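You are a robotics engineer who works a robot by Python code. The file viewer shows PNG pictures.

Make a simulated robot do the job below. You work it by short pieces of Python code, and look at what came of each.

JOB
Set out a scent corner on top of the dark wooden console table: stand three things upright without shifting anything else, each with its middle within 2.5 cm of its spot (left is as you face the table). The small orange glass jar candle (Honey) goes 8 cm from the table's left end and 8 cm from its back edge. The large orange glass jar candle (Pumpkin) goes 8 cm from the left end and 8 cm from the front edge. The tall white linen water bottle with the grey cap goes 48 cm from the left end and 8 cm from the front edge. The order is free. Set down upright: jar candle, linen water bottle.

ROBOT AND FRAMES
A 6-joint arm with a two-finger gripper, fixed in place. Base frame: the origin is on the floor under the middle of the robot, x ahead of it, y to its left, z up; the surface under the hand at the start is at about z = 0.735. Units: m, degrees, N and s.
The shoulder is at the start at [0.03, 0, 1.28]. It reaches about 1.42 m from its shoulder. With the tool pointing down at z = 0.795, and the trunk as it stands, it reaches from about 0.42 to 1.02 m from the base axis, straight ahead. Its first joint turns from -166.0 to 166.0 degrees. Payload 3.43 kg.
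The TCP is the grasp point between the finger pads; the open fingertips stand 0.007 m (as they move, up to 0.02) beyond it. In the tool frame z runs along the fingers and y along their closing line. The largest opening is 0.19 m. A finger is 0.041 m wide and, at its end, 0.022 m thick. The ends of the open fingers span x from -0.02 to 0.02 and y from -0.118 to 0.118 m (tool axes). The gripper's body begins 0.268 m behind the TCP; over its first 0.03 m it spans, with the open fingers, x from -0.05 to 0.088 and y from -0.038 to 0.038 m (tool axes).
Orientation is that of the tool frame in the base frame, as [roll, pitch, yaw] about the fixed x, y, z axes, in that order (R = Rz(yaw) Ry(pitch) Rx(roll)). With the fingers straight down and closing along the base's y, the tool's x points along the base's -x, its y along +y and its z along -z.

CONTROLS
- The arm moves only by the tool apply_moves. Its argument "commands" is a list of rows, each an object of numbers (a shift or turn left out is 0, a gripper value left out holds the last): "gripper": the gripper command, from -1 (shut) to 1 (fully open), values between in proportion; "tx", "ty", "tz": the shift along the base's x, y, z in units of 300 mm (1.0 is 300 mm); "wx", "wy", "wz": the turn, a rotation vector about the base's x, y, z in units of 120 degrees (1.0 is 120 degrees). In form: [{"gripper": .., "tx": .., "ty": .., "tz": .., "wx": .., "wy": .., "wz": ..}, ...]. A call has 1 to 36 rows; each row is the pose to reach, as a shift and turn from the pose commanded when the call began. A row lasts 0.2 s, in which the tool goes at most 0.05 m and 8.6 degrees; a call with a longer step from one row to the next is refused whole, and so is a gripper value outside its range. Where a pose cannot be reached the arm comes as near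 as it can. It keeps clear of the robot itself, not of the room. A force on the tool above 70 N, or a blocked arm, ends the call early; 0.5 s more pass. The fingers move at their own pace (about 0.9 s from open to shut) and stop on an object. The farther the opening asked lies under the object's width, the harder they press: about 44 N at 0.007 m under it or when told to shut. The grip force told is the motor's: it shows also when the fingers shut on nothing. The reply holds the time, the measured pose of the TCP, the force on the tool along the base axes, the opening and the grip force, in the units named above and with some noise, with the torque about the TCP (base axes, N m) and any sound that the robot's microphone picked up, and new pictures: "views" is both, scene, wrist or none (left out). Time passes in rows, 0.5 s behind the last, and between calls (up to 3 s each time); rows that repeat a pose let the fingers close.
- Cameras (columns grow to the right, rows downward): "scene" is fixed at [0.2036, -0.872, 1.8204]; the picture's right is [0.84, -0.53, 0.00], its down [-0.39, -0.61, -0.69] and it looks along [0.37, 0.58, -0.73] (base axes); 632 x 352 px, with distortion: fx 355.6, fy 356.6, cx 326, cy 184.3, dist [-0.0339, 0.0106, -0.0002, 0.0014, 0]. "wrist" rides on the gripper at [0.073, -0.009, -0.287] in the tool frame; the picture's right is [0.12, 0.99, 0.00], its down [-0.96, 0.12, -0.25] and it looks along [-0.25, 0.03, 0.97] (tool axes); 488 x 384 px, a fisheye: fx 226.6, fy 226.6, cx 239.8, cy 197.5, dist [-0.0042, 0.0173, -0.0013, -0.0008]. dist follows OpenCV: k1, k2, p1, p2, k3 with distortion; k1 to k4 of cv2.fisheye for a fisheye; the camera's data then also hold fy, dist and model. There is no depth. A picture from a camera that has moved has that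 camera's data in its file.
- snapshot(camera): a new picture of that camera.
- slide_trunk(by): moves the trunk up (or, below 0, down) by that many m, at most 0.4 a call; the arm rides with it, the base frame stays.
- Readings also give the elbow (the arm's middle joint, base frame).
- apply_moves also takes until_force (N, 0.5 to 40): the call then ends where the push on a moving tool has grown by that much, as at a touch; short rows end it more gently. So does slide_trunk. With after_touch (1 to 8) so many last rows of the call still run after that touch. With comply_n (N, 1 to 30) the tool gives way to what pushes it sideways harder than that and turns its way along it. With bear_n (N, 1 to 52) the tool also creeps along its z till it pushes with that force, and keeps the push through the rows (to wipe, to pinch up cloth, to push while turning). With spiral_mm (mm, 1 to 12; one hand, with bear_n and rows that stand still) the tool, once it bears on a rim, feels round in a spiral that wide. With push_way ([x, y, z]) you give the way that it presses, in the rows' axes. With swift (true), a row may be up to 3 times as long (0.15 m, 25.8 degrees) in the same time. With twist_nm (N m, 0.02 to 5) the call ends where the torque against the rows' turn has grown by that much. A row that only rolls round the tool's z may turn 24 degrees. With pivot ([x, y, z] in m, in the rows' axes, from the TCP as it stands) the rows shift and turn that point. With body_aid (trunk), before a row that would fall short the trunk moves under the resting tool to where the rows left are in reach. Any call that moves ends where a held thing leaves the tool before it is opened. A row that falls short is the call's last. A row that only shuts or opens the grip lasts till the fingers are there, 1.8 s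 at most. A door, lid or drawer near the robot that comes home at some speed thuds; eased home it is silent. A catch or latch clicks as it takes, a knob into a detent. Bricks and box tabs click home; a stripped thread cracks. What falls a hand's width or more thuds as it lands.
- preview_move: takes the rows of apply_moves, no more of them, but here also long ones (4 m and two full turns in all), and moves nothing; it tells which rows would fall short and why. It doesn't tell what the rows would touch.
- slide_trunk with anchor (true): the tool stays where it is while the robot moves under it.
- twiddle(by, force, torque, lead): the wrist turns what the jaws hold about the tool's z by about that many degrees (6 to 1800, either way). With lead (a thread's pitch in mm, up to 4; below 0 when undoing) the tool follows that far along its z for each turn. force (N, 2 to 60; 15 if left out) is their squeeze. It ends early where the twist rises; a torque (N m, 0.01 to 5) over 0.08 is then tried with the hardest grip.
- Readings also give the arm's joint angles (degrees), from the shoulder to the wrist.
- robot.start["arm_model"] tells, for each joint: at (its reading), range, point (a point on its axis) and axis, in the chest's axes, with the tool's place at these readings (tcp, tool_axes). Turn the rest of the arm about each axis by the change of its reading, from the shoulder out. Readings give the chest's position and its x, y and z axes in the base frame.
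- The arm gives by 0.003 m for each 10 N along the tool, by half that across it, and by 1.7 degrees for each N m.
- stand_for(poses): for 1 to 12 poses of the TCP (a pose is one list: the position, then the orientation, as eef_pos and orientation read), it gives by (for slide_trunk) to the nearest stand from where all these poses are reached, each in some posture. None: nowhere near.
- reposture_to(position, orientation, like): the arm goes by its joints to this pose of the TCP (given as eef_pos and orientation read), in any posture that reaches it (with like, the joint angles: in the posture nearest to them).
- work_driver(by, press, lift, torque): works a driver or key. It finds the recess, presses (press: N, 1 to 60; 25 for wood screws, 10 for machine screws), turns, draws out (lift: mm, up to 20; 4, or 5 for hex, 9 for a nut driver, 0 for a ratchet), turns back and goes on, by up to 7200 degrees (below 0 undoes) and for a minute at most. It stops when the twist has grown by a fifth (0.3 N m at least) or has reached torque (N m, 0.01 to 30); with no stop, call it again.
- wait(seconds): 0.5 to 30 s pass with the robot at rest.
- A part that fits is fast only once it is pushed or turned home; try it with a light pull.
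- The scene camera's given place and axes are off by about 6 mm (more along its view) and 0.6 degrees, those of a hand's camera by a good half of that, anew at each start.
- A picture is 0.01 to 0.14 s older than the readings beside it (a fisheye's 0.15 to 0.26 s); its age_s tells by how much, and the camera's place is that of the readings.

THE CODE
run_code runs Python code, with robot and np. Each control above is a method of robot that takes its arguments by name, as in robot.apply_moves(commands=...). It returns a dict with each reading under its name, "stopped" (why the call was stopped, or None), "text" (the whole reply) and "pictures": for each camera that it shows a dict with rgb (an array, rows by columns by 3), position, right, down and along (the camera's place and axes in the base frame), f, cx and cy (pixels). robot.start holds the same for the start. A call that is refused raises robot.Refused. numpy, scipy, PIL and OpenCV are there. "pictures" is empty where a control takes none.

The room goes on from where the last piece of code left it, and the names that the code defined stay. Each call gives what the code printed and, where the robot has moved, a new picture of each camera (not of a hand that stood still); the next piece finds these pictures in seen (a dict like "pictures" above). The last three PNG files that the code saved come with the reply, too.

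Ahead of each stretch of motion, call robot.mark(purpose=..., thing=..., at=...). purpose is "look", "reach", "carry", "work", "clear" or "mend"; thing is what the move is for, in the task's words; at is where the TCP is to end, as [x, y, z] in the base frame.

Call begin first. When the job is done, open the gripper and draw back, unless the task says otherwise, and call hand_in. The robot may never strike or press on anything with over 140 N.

Request:
begin()

```text
The code runs in /workdir/runs/start0.
time: 0.0
eef_pos: [0.7497, 0.3994, 1.0864]
orientation: [-179.9, -0.1, 179.9]
ft_force: [-0.3, -0.5, -0.5]
ft_torque: [-0.01, -0.01, -0.01]
gripper_width: 0.1899
gripper_force: 0.1
joint angles: [-29.1, 43.1, 0.0, 75.1, 0.0, 61.8, 29.1]
elbow: [0.3992, 0.2056, 1.6661]
trunk travel left (down, up): [-0.257, 0.183]
chest position: [-0.0003, -0.0002, 1.2785]
chest axes: [[1.0, -0.0002, -0.0009], [0.0002, 1.0, -0.0001], [0.0009, 0.0001, 1.0]]
at 0 s; pictures: scene, wrist
```

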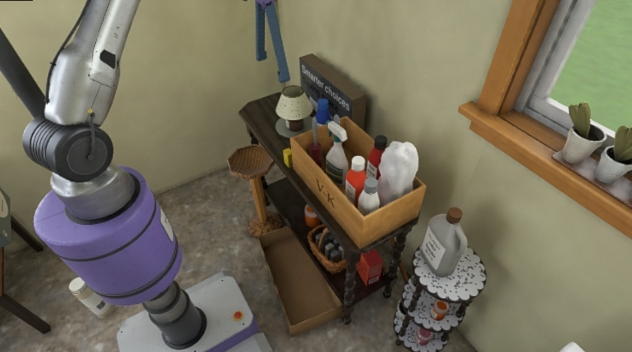

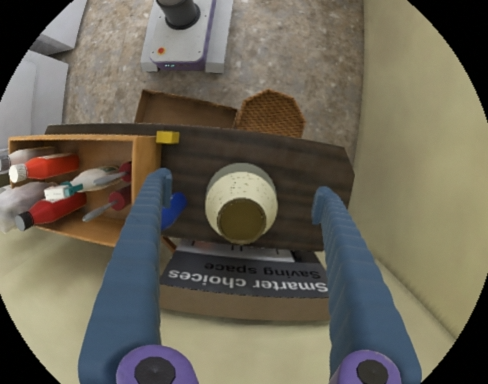

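```python
import cv2
from PIL import Image
print(robot.start.keys())
for k,v in robot.start.items():
    if k!='pictures': print(k,v)
P=robot.start['pictures']
for c,p in P.items():
    print(c,{k:v for k,v in p.items() if k!='rgb'})
def save(rgb,name,box=None,s=3):
    im=rgb if box is None else rgb[box[1]:box[3],box[0]:box[2]]
    im=cv2.resize(np.ascontiguousarray(im),None,fx=s,fy=s,interpolation=cv2.INTER_CUBIC)
    Image.fromarray(im).save(name)
save(P['scene']['rgb'],'a.png',(200,30,520,352),4)
save(P['wrist']['rgb'],'b.png',None,3)
save(P['scene']['rgb'],'c.png',None,2.5)
```

```text
dict_keys(['stopped', 'text', 'time', 'eef_pos', 'orientation', 'ft_force', 'ft_torque', 'gripper_width', 'gripper_force', 'joint angles', 'elbow', 'trunk travel left (down, up)', 'chest position', 'chest axes', 'pictures', 'arm_model'])
stopped None
text time: 0.0
eef_pos: [0.7497, 0.3994, 1.0864]
orientation: [-179.9, -0.1, 179.9]
ft_force: [-0.3, -0.5, -0.5]
ft_torque: [-0.01, -0.01, -0.01]
gripper_width: 0.1899
gripper_force: 0.1
joint angles: [-29.1, 43.1, 0.0, 75.1, 0.0, 61.8, 29.1]
elbow: [0.3992, 0.2056, 1.6661]
trunk travel left (down, up): [-0.257, 0.183]
chest position: [-0.0003, -0.0002, 1.2785]
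chest axes: [[1.0, -0.0002, -0.0009], [0.0002, 1.0, -0.0001], [0.0009, 0.0001, 1.0]]
time 0.0
eef_pos [0.7497, 0.3994, 1.0864]
orientation [-179.9, -0.1, 179.9]
ft_force [-0.3, -0.5, -0.5]
ft_torque [-0.01, -0.01, -0.01]
gripper_width 0.1899
gripper_force 0.1
joint angles [-29.1, 43.1, 0.0, 75.1, 0.0, 61.8, 29.1]
elbow [0.3992, 0.2056, 1.6661]
trunk travel left (down, up) [-0.257, 0.183]
chest position [-0.0003, -0.0002, 1.2785]
chest axes [[1.0, -0.0002, -0.0009], [0.0002, 1.0, -0.0001], [0.0009, 0.0001, 1.0]]
arm_model {'at': [-29.06, 43.06, 0.0, 75.13, 0.0, 61.82, 29.06], 'range': [[-164.0, 164.0], [-84.0, 118.0], [0.0, 0.0], [2.0, 147.0], [-164.0, 164.0], [-115.0, 115.0], [-172.0, 172.0]], 'point': [[0.029, -0.0001, -0.1765], [0.0288, -0.0001, 0.0015], [0.1307, 0.0566, 0.1266], [0.3973, 0.2048, 0.3877], [0.522, 0.2741, 0.3624], [0.7474, 0.3992, 0.2245], [0.7474, 0.3992, 0.1545]], 'axis': [[0.0009, 0.0001, -1.0], [-0.4857, 0.8741, -0.0004], [0.0, 0.0, 0.0], [-0.4857, 0.8741, -0.0004], [0.7709, 0.4281, -0.4716], [-0.4857, 0.8741, -0.0004], [0.0009, 0.0, -1.0]], 'slides': [False, False, False, False, False, False, False], 'tcp': [0.7477, 0.3993, -0.1905], 'tool_axes': [[-1.0, 0.0001, -0.0009], [0.0001, 1.0, 0.0], [0.0009, 0.0, -1.0]]}
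scene {'position': array([ 0.2036, -0.872 ,  1.8204]), 'right': array([ 0.845 , -0.5348,  0.    ]), 'down': array([-0.389 , -0.6147, -0.6862]), 'along': array([ 0.367 ,  0.5798, -0.7274]), 'f': 355.6, 'cx': 326.0, 'cy': 184.3, 'fy': 356.6, 'dist': array([-0.0339,  0.0106, -0.0002,  0.0014,  0.    ]), 'model': 'radial', 'age_s': 0.068}
wrist {'position': array([0.6777, 0.3914, 1.3717]), 'right': array([-0.1185,  0.9929, -0.0011]), 'down': array([0.9624, 0.115 , 0.2463]), 'along': array([ 0.2447,  0.0281, -0.9692]), 'f': 226.6, 'cx': 239.8, 'cy': 197.5, 'fy': 226.6, 'dist': array([-0.0042,  0.0173, -0.0013, -0.0008]), 'model': 'fisheye', 'age_s': 0.242}
at 0 s; pictures: a.png, b.png, c.png
```

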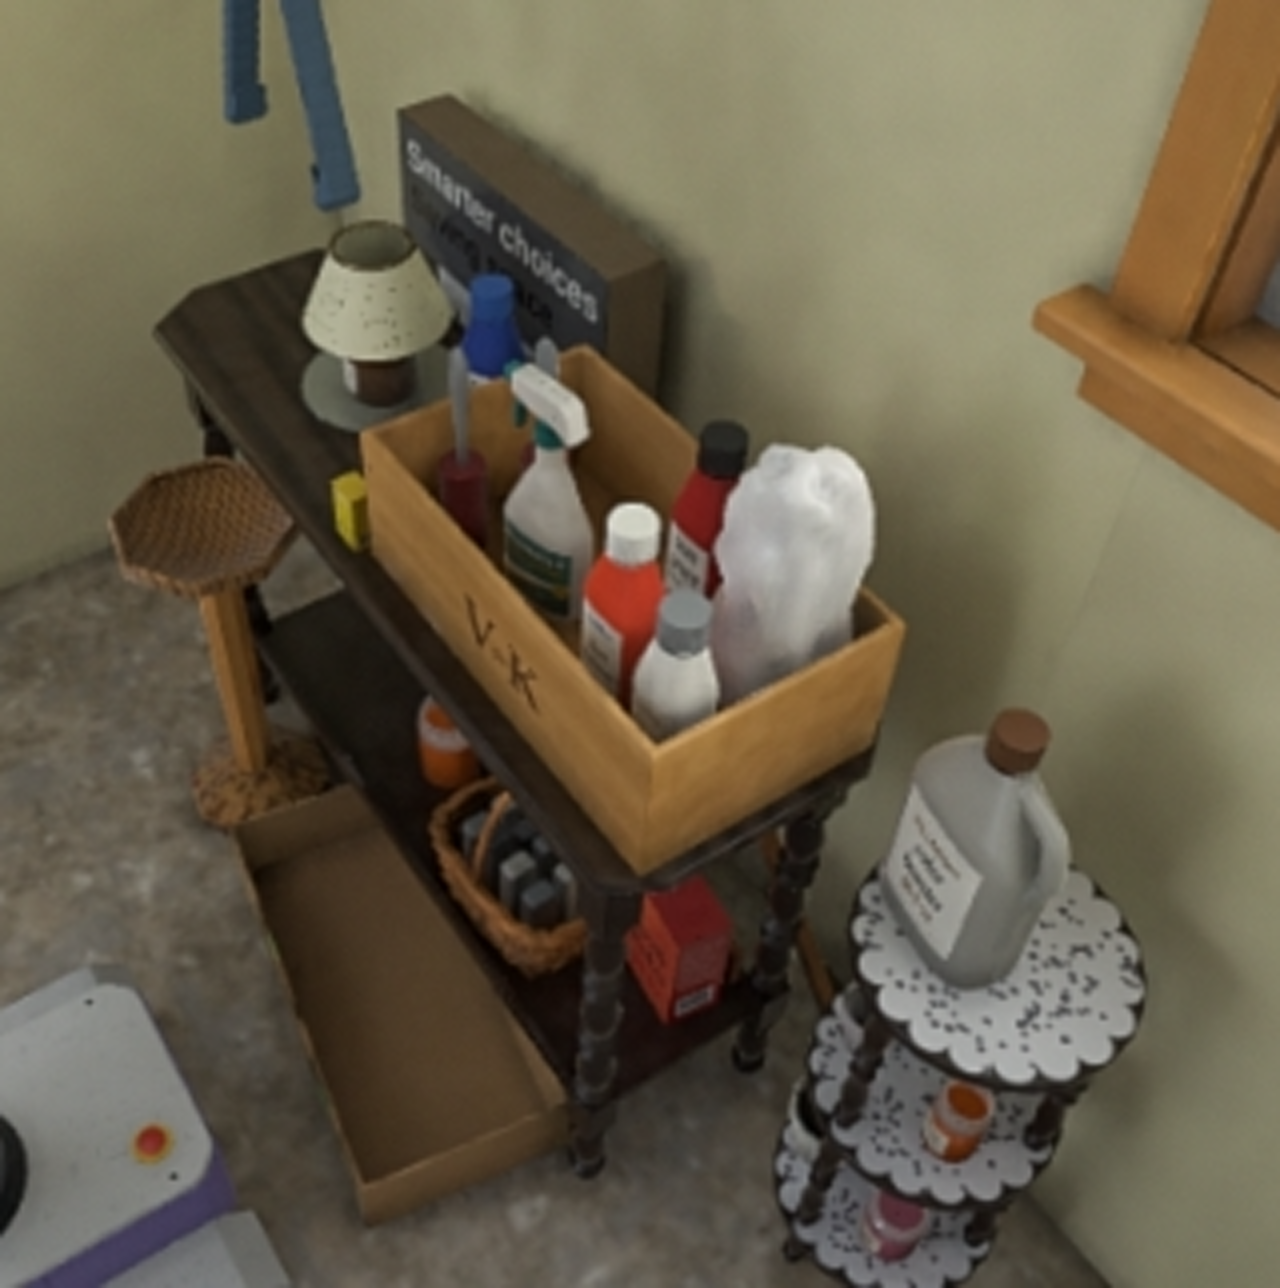

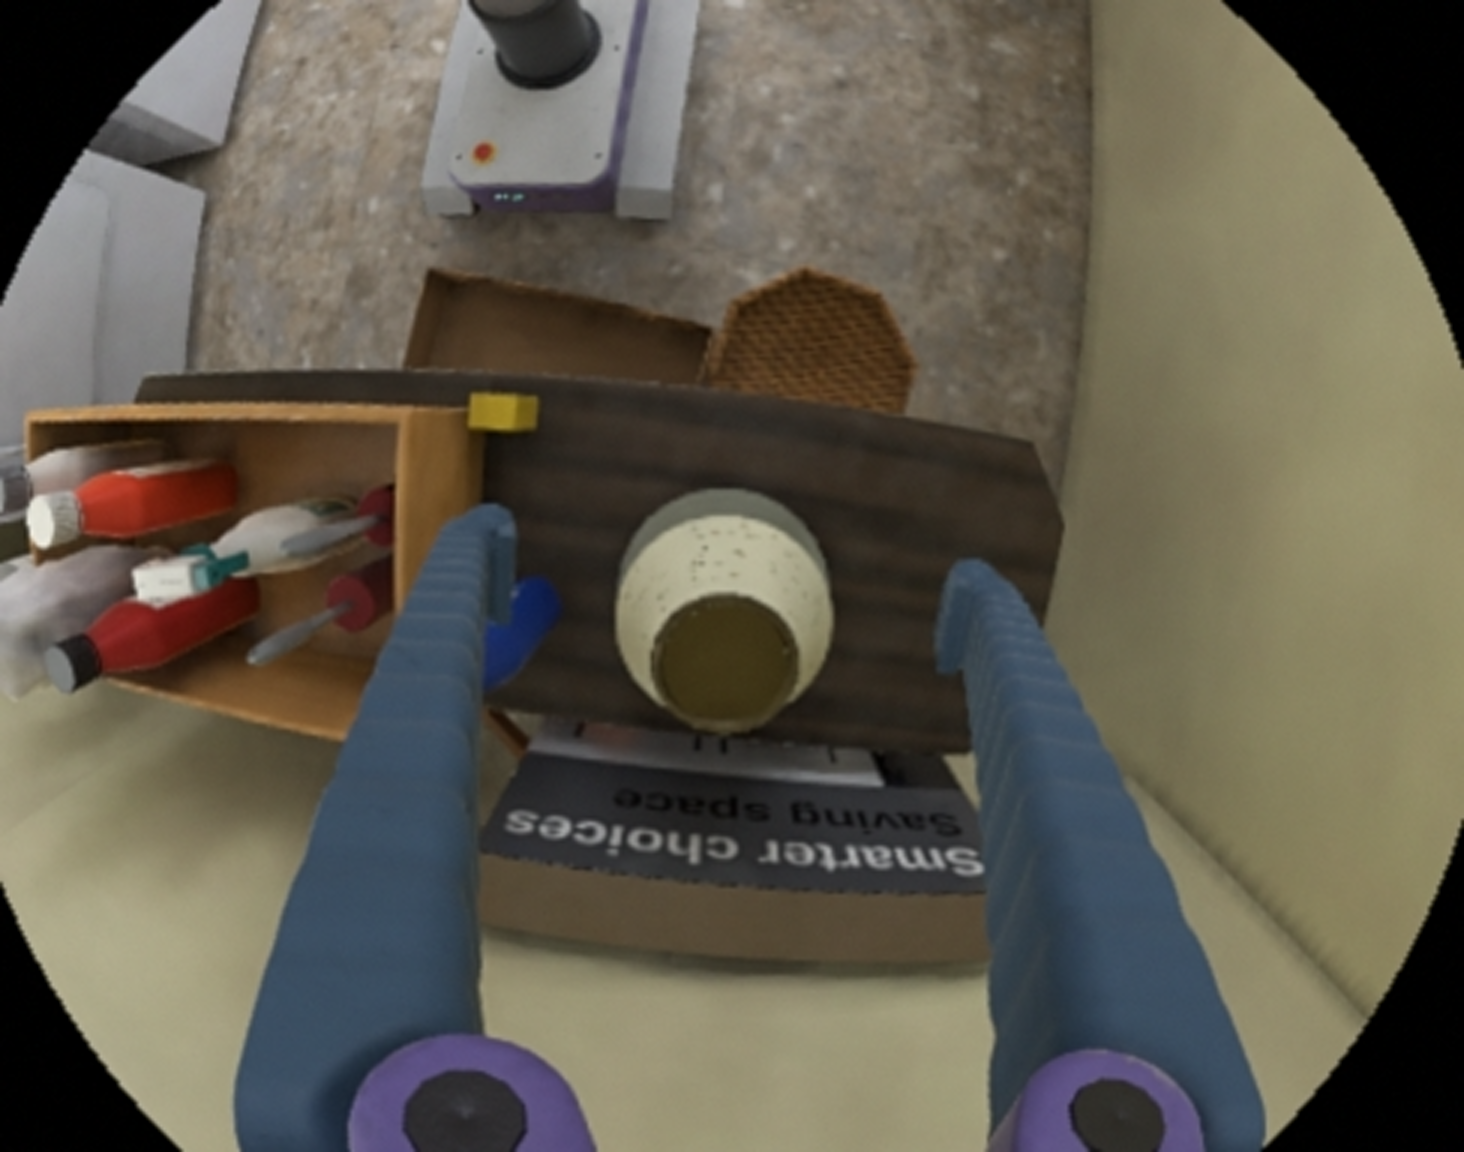

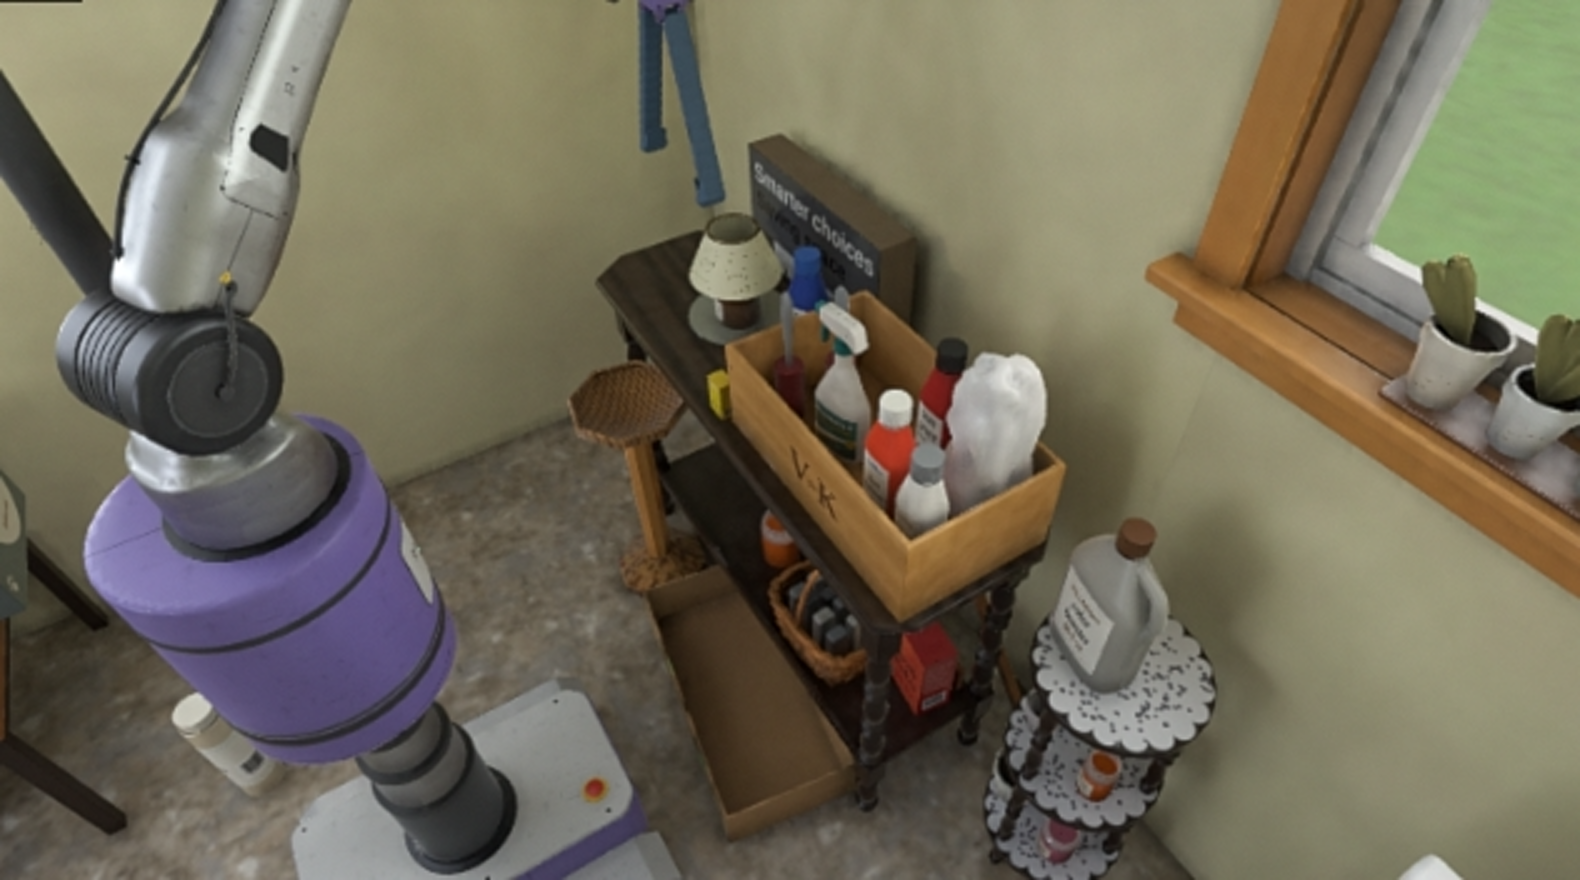

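```python
from scipy.spatial.transform import Rotation as Rot, Slerp
np.set_printoptions(precision=4,suppress=True,linewidth=150)
def Kof(p): return np.array([[p['f'],0,p['cx']],[0,p.get('fy',p['f']),p['cy']],[0,0,1.]])
def Rc(p): return np.array([p['right'],p['down'],p['along']]).T
def ray(p,u,v):
    pt=np.array([[[u,v]]],float)
    if p['model']=='fisheye':
        x=(u-p['cx'])/p['f'];y=(v-p['cy'])/p['fy'];td=np.hypot(x,y);t=td;k=p['dist']
        for i in range(20): t=td/(1+k[0]*t**2+k[1]*t**4+k[2]*t**6+k[3]*t**8)
        d=np.array([np.sin(t)*x/max(td,1e-9),np.sin(t)*y/max(td,1e-9),np.cos(t)])
    else:
        n=cv2.undistortPoints(pt,Kof(p),p['dist'])[0,0]; d=np.array([n[0],n[1],1.])
    d=Rc(p)@d
    return np.array(p['position']),d/np.linalg.norm(d)
def proj(p,X):
    X=np.atleast_2d(np.array(X,float)); c=(X-p['position'])@Rc(p)
    if p['model']=='fisheye':
        r=np.hypot(c[:,0],c[:,1]);t=np.arctan2(r,c[:,2]);k=p['dist'];td=t*(1+k[0]*t**2+k[1]*t**4+k[2]*t**6+k[3]*t**8)
        return np.stack([p['cx']+p['f']*td*c[:,0]/r,p['cy']+p['fy']*td*c[:,1]/r],1)
    return cv2.projectPoints(c,np.zeros(3),np.zeros(3),Kof(p),p['dist'])[0][:,0]
def onz(p,u,v,z):
    o,d=ray(p,u,v); return o+d*(z-o[2])/d[2]
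def tri(obs):
    A=np.zeros((3,3));b=np.zeros(3);rs=[]
    for p,u,v in obs:
        o,d=ray(p,u,v);M=np.eye(3)-np.outer(d,d);A+=M;b+=M@o;rs.append((o,M))
    X=np.linalg.solve(A,b)
    return X,np.array([np.linalg.norm(M@(X-o)) for o,M in rs])
def avg(cam,n=8):
    ims=[]
    for i in range(n):
        r=robot.snapshot(camera=cam);p=r['pictures'][cam];ims.append(p['rgb'].astype(float))
    p=dict(p);p['rgb']=np.clip(np.mean(ims,0),0,255).astype(np.uint8);return p
def show(p,name,box=None,s=4,g=1.0,pts=None,step=10):
    rgb=p['rgb']
    if box is None: box=(0,0,rgb.shape[1],rgb.shape[0])
    im=rgb[box[1]:box[3],box[0]:box[2]]
    im=(255*(im/255.)**g).astype(np.uint8)
    im=cv2.resize(np.ascontiguousarray(im),None,fx=s,fy=s,interpolation=cv2.INTER_CUBIC)
    f=lambda u,v:(int(round((u-box[0]+.5)*s-.5)),int(round((v-box[1]+.5)*s-.5)))
    for u in range((box[0]//step+1)*step,box[2],step):
        x=f(u,0)[0];cv2.line(im,(x,0),(x,8),(0,255,255),1);cv2.putText(im,str(u),(x-12,20),0,0.4,(0,255,255),1)
    for v in range((box[1]//step+1)*step,box[3],step):
        y=f(0,v)[1];cv2.line(im,(0,y),(8,y),(0,255,255),1);cv2.putText(im,str(v),(10,y+4),0,0.4,(0,255,255),1)
    if pts is not None:
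        for u,v in pts:
            if abs(u)<5000 and abs(v)<5000: cv2.circle(im,f(u,v),1,(0,255,0),-1)
    Image.fromarray(im).save(name)
S0=avg('scene',6);W0=avg('wrist',6)
print(robot.snapshot(camera='scene')['text'])
show(S0,'a.png',(385,195,505,352),8,0.8)
show(S0,'b.png',(255,170,415,335),8,0.6)
show(S0,'c.png',(225,70,435,260),6,0.7)
```

```text
taken
at 0 s; pictures: a.png, b.png, c.png
```

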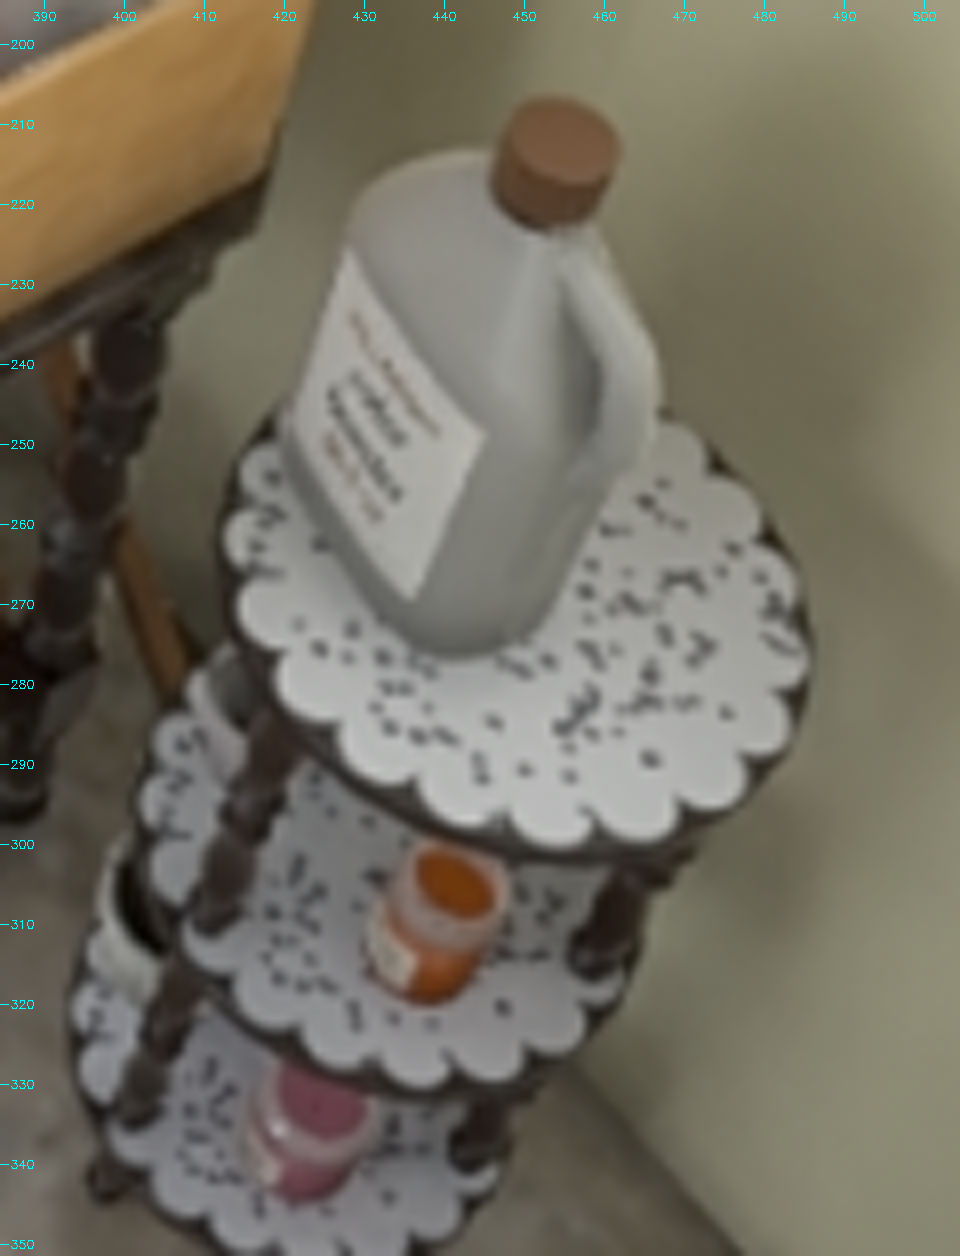

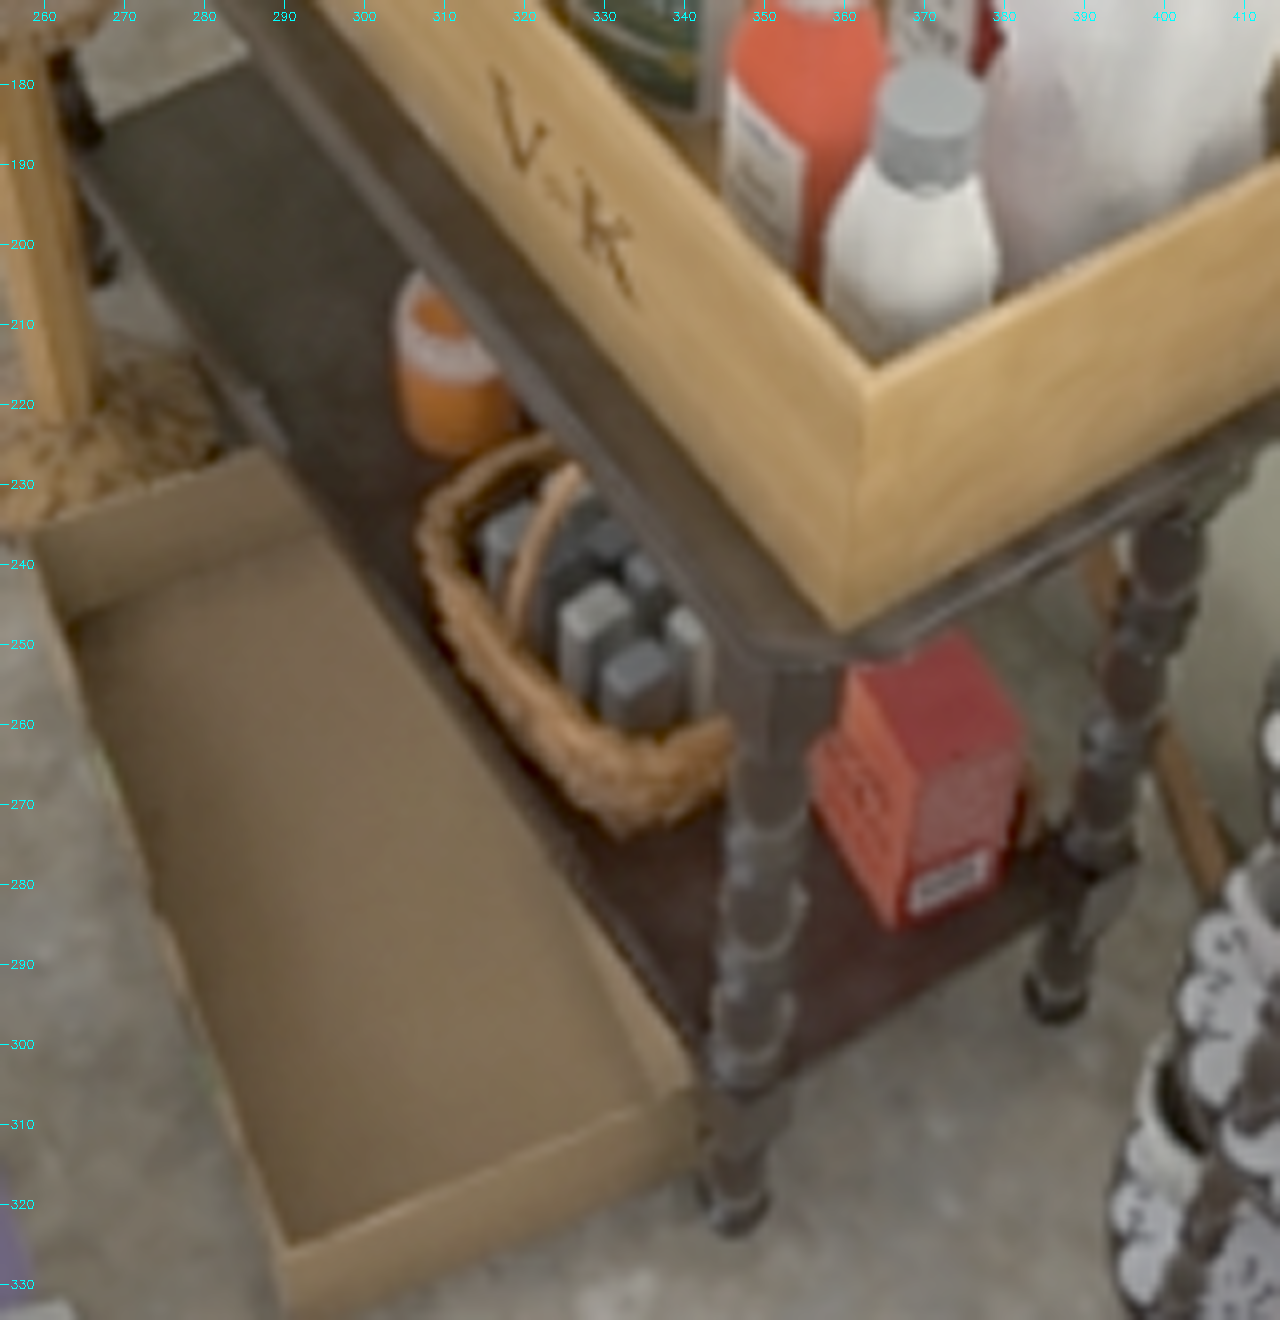

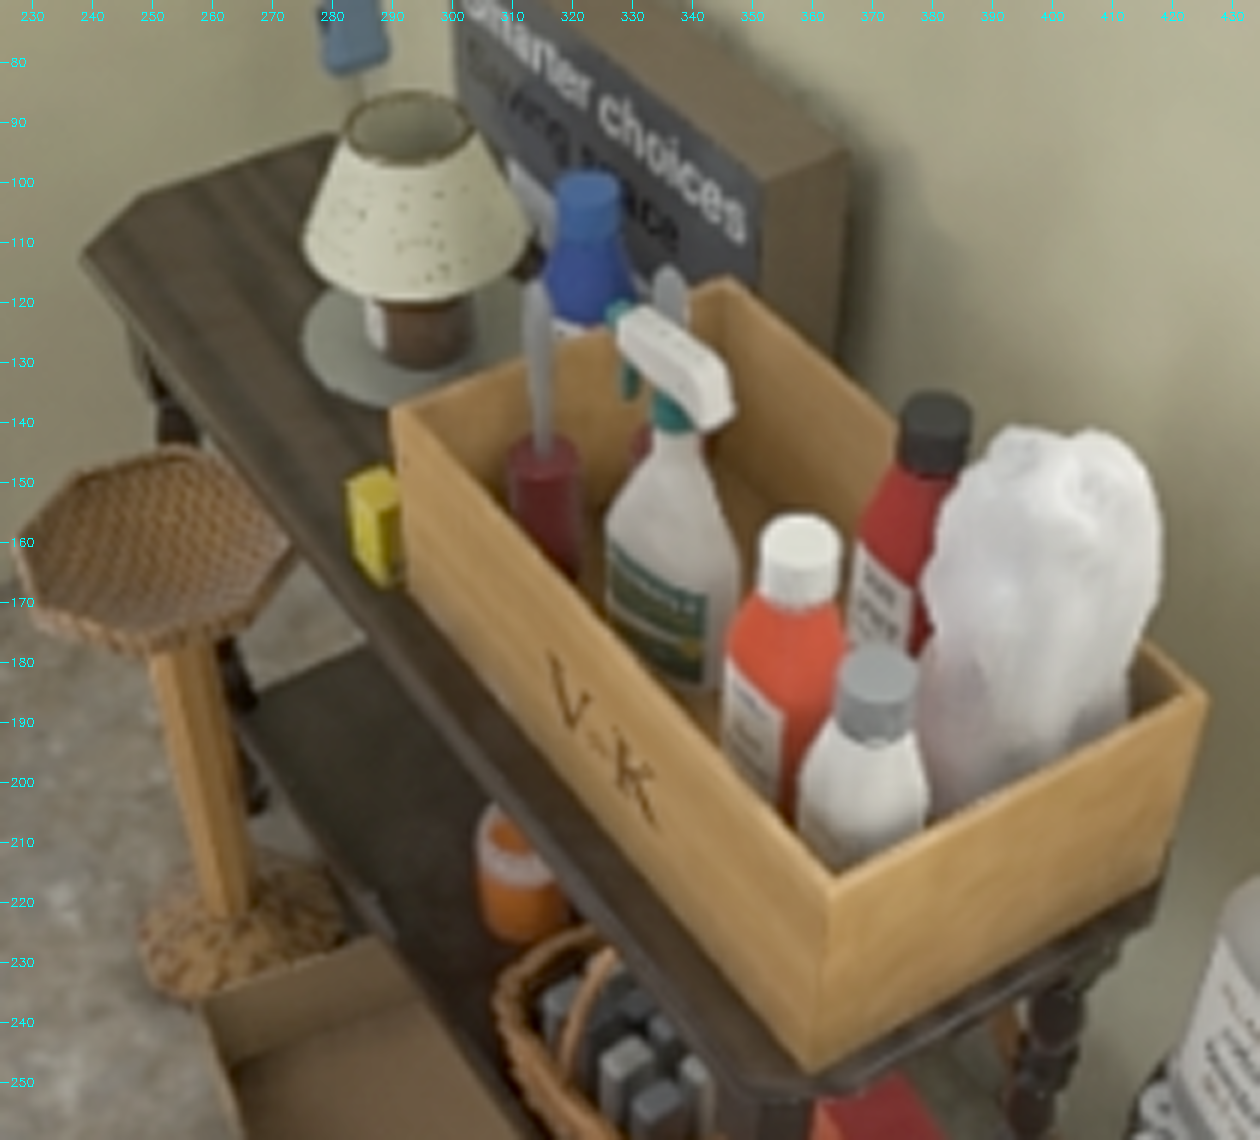

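```python
show(W0,'a.png',(0,110,200,270),7,0.7)
show(W0,'b.png',(190,110,380,290),7,0.7)
def ortho(p,z,xr,yr,res=0.001,g=0.7):
    xs=np.arange(xr[1],xr[0],-res);ys=np.arange(yr[1],yr[0],-res)
    X,Y=np.meshgrid(xs,ys,indexing='ij')
    uv=proj(p,np.stack([X.ravel(),Y.ravel(),np.full(X.size,z)],1)).astype(np.float32).reshape(X.shape+(2,))
    im=cv2.remap(p['rgb'],uv[...,0],uv[...,1],cv2.INTER_CUBIC)
    im=(255*(im/255.)**g).astype(np.uint8)
    for x in np.arange(np.ceil(xr[0]*20)/20,xr[1],0.05):
        r=int(round((xr[1]-x)/res));cv2.line(im,(0,r),(10,r),(0,255,255),1);cv2.putText(im,'%.2f'%x,(12,r+4),0,0.4,(0,255,255),1)
        for y in np.arange(np.ceil(yr[0]*20)/20,yr[1],0.05):
            cv2.circle(im,(int(round((yr[1]-y)/res)),r),1,(0,255,255),-1)
    for y in np.arange(np.ceil(yr[0]*20)/20,yr[1],0.05):
        c=int(round((yr[1]-y)/res));cv2.line(im,(c,0),(c,10),(0,255,255),1);cv2.putText(im,'%.2f'%y,(c-15,22),0,0.4,(0,255,255),1)
    return im
Image.fromarray(np.vstack([ortho(W0,0.735,(0.5,1.1),(-0.4,0.9)),ortho(S0,0.735,(0.5,1.1),(-0.4,0.9))])).save('c.png')
```

```text
at 0 s; pictures: a.png, b.png, c.png
```

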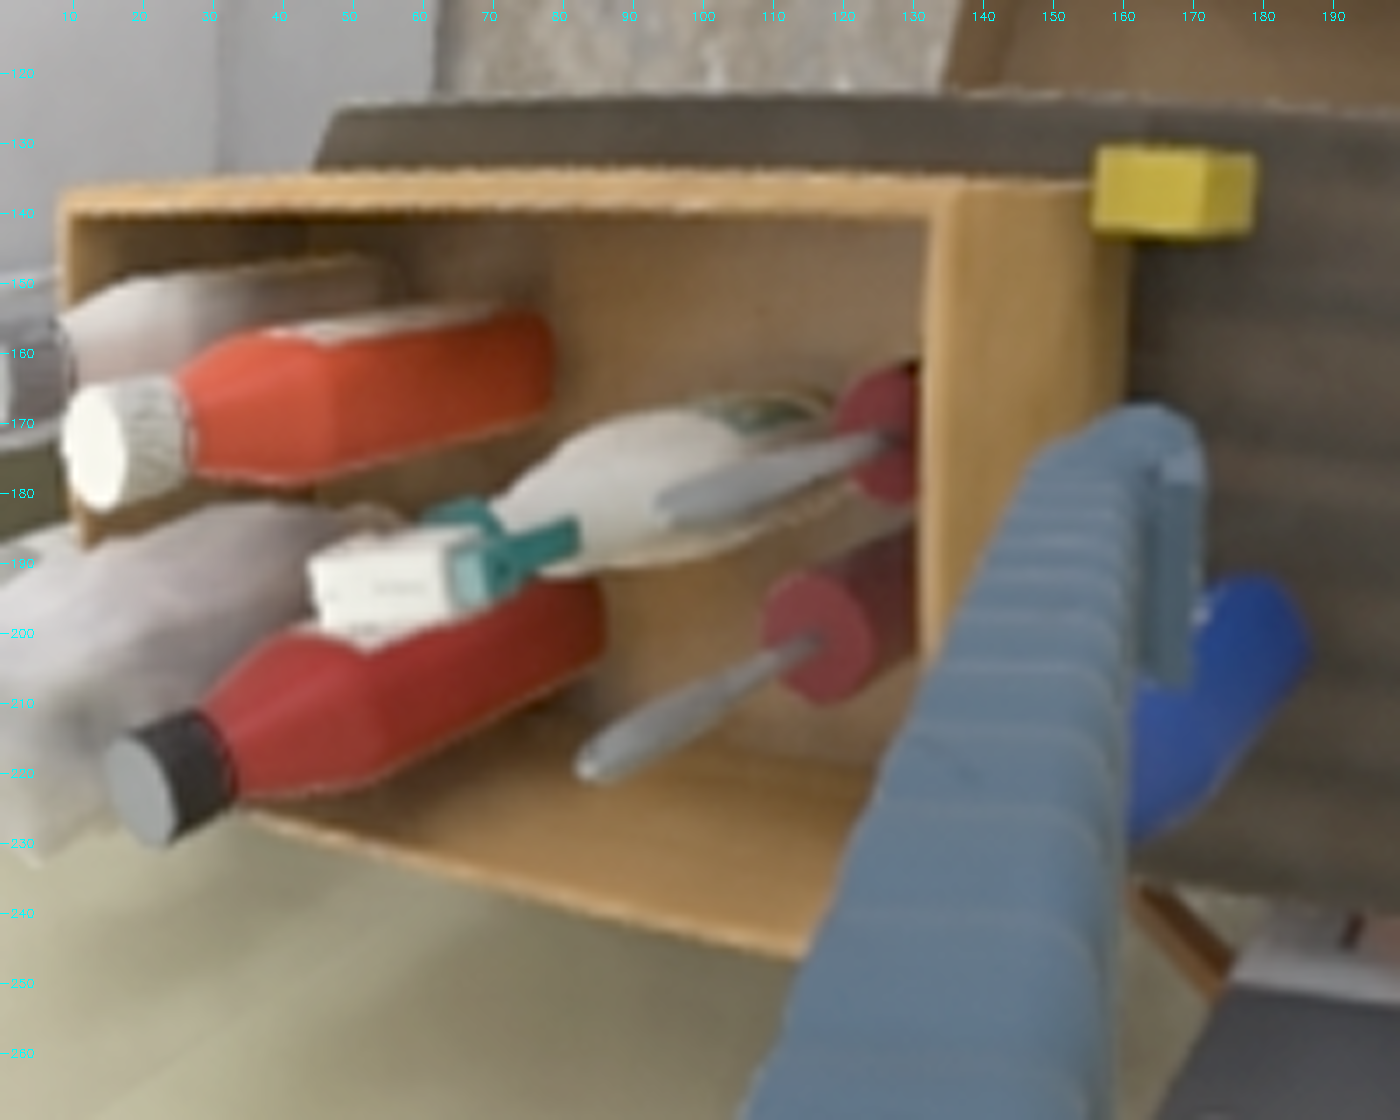

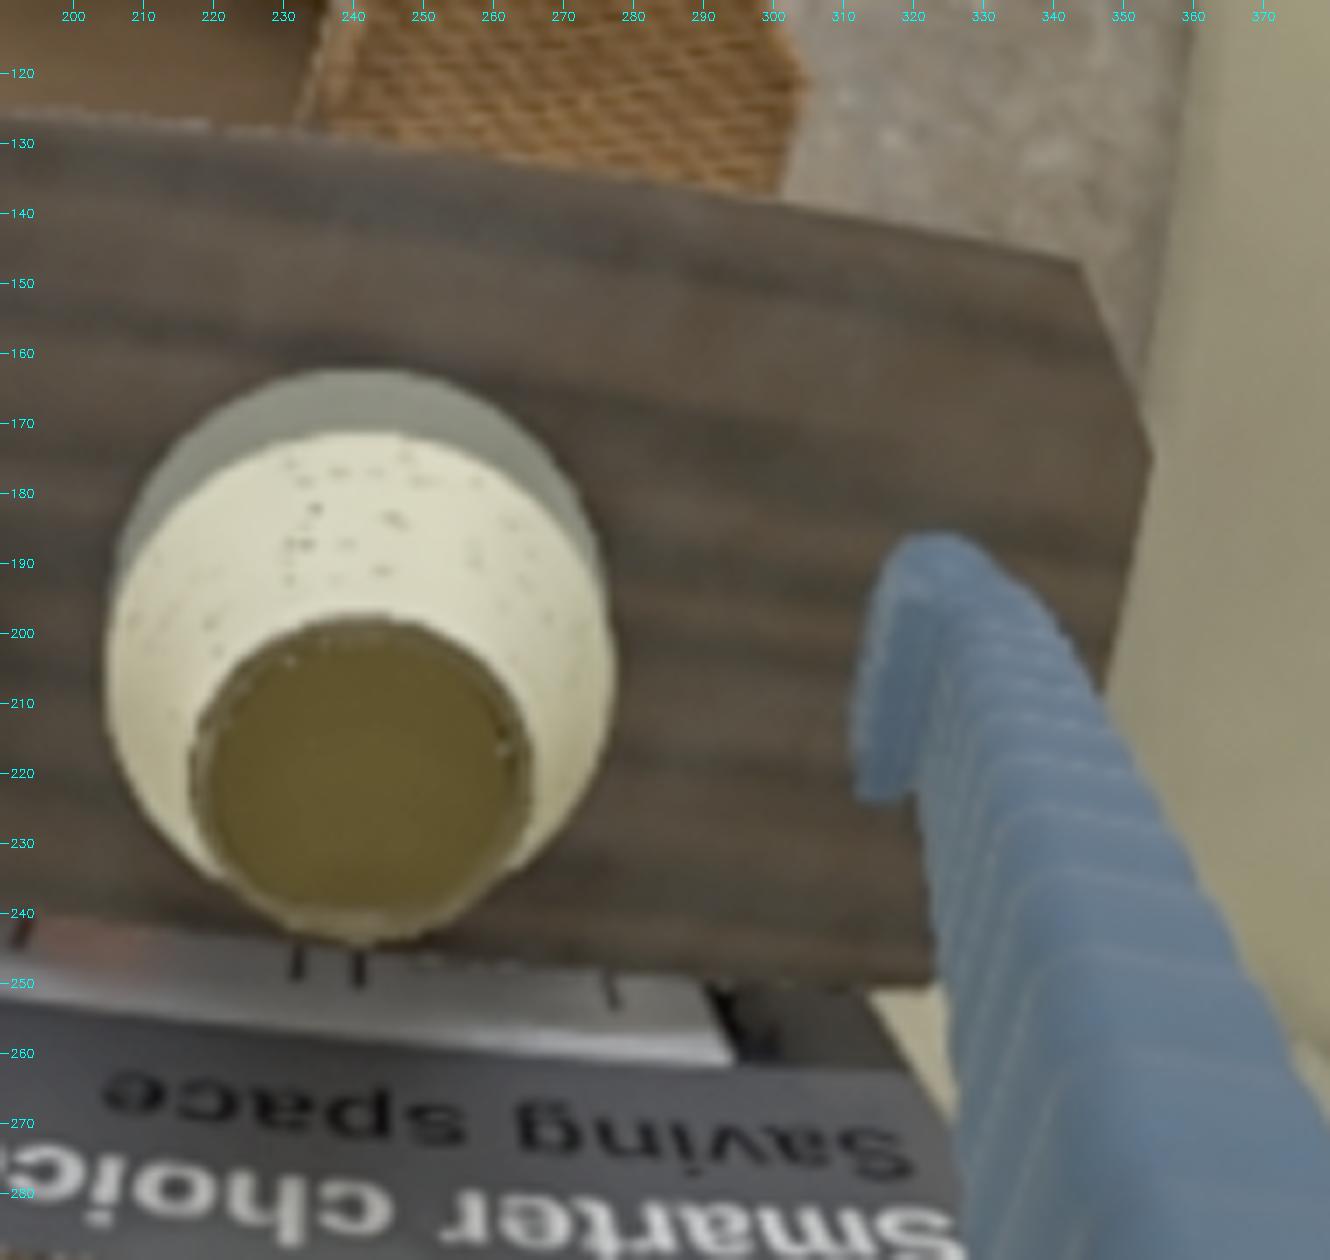

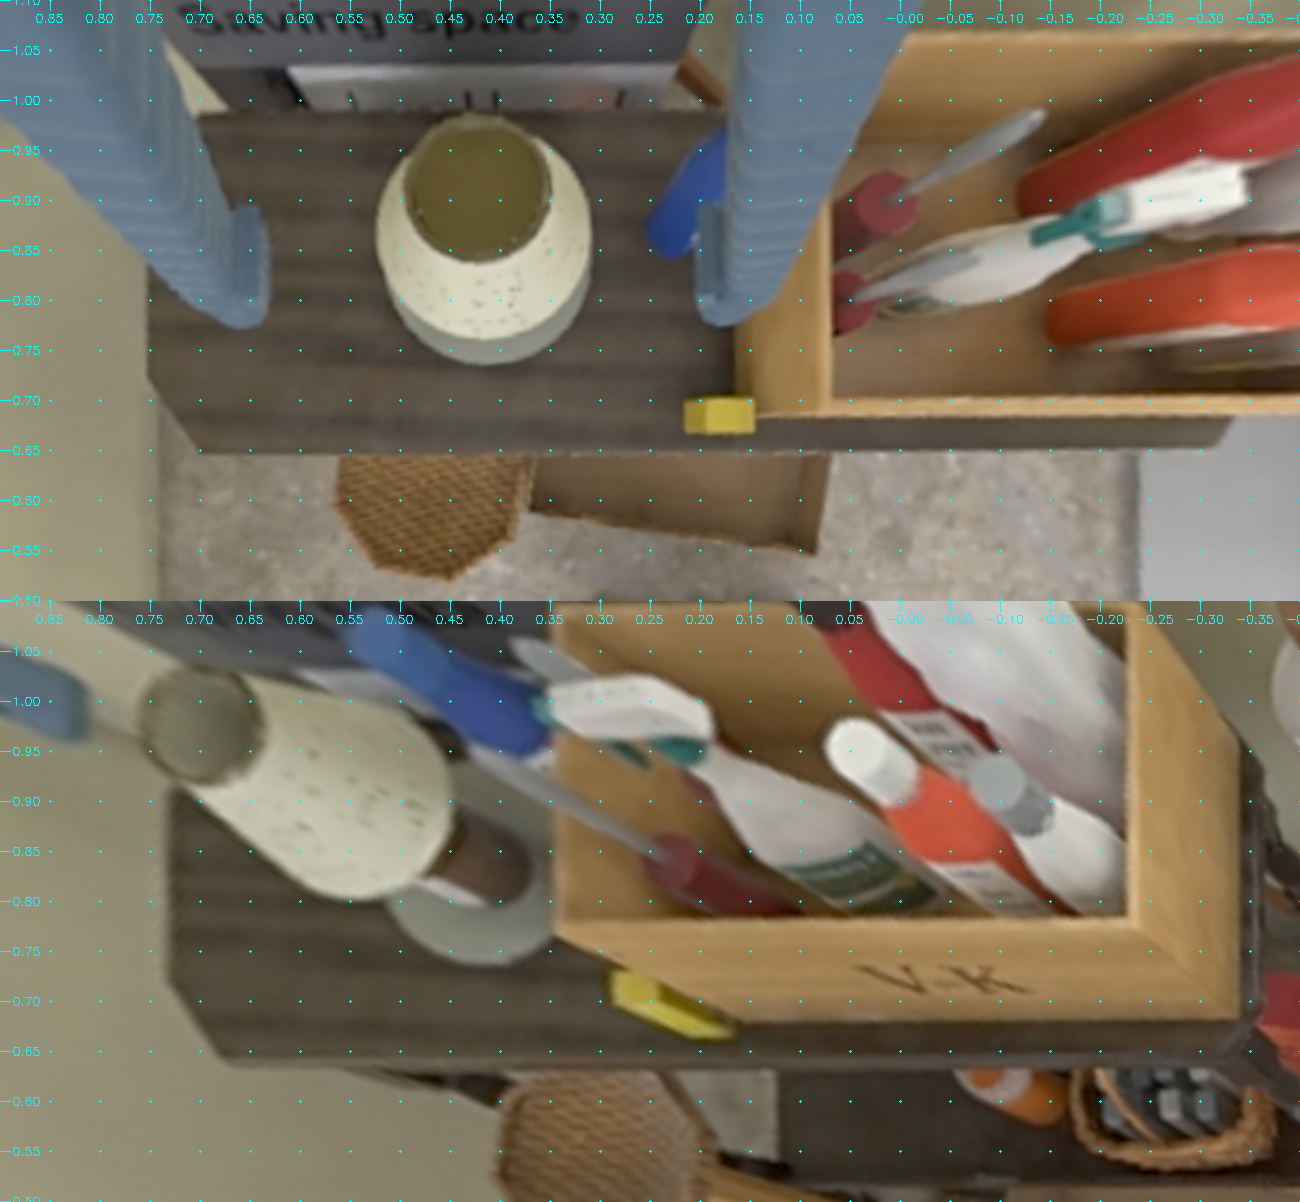

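```python
def sc(x,y,box,s): return (box[0]+(x+.5)/s-.5, box[1]+(y+.5)/s-.5)
c=lambda x,y:(S0,)+sc(x,y,(225,70),6)
wa=lambda x,y:(W0,)+sc(x,y,(0,110),7)
wb=lambda x,y:(W0,)+sc(x,y,(190,110),7)
pairs={'tblFL':(c(82,254),wb(1079,262)),'tblL':(c(138,194),wb(1154,458)),'crateFL':(c(392,408),wa(952,180)),'crateFR':(c(835,895),wa(60,192)),
'whitecap':(c(800,542),wa(95,455)),'blackcap':(c(936,414),wa(140,788)),'lamp':(c(408,127),wb(361,778)),'yel':(c(374,484),wa(1146,192)),'brush1':(c(537,283),wa(665,508)),'brush2':(c(668,268),wa(585,768))}
for k,v in pairs.items(): print(k,*tri(v))
print('feet',onz(S0,346.5,321,0),onz(S0,386.5,294,0),onz(S0,398,342.5,0),onz(S0,265,225,0.02))
for z in (0.98,1.0,1.02): print(onz(*c(879,674),z))
show(S0,'a.png',(50,260,150,340),8,0.8)
show(W0,'b.png',(120,0,330,150),6,0.8)
show(S0,'c.png',(240,0,310,90),10,0.8,pts=proj(S0,[[0.7497+a,0.3994+b,1.0864-0.007] for a in(-.02,.02) for b in (-.118,-.095,.095,.118)]))
```

```text
tblFL [0.648  0.7096 0.7125] [0.0027 0.0027]
tblL [0.7277 0.7647 0.7149] [0.0015 0.0015]
crateFL [0.6832 0.1598 0.9003] [0.0001 0.0001]
crateFR [ 0.6881 -0.3364  0.9033] [0.0002 0.0002]
whitecap [ 0.7784 -0.1737  0.9934] [0.0036 0.0036]
blackcap [ 0.8963 -0.1433  1.0133] [0.002 0.002]
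lamp [0.8363 0.4128 0.9332] [0.0006 0.0006]
yel [0.6825 0.1953 0.8071] [0.0025 0.0025]
brush1 [0.775  0.1161 0.9944] [0.0009 0.0009]
brush2 [0.8555 0.0817 0.9975] [0.0026 0.0026]
feet [ 0.6917 -0.2991  0.    ] [ 0.9614 -0.293   0.    ] [ 0.8465 -0.5266  0.    ] [0.5995 0.4717 0.02  ]
[ 0.7579 -0.2719  0.98  ]
[ 0.7447 -0.2862  1.    ]
[ 0.7315 -0.3005  1.02  ]
at 0 s; pictures: a.png, b.png, c.png
```

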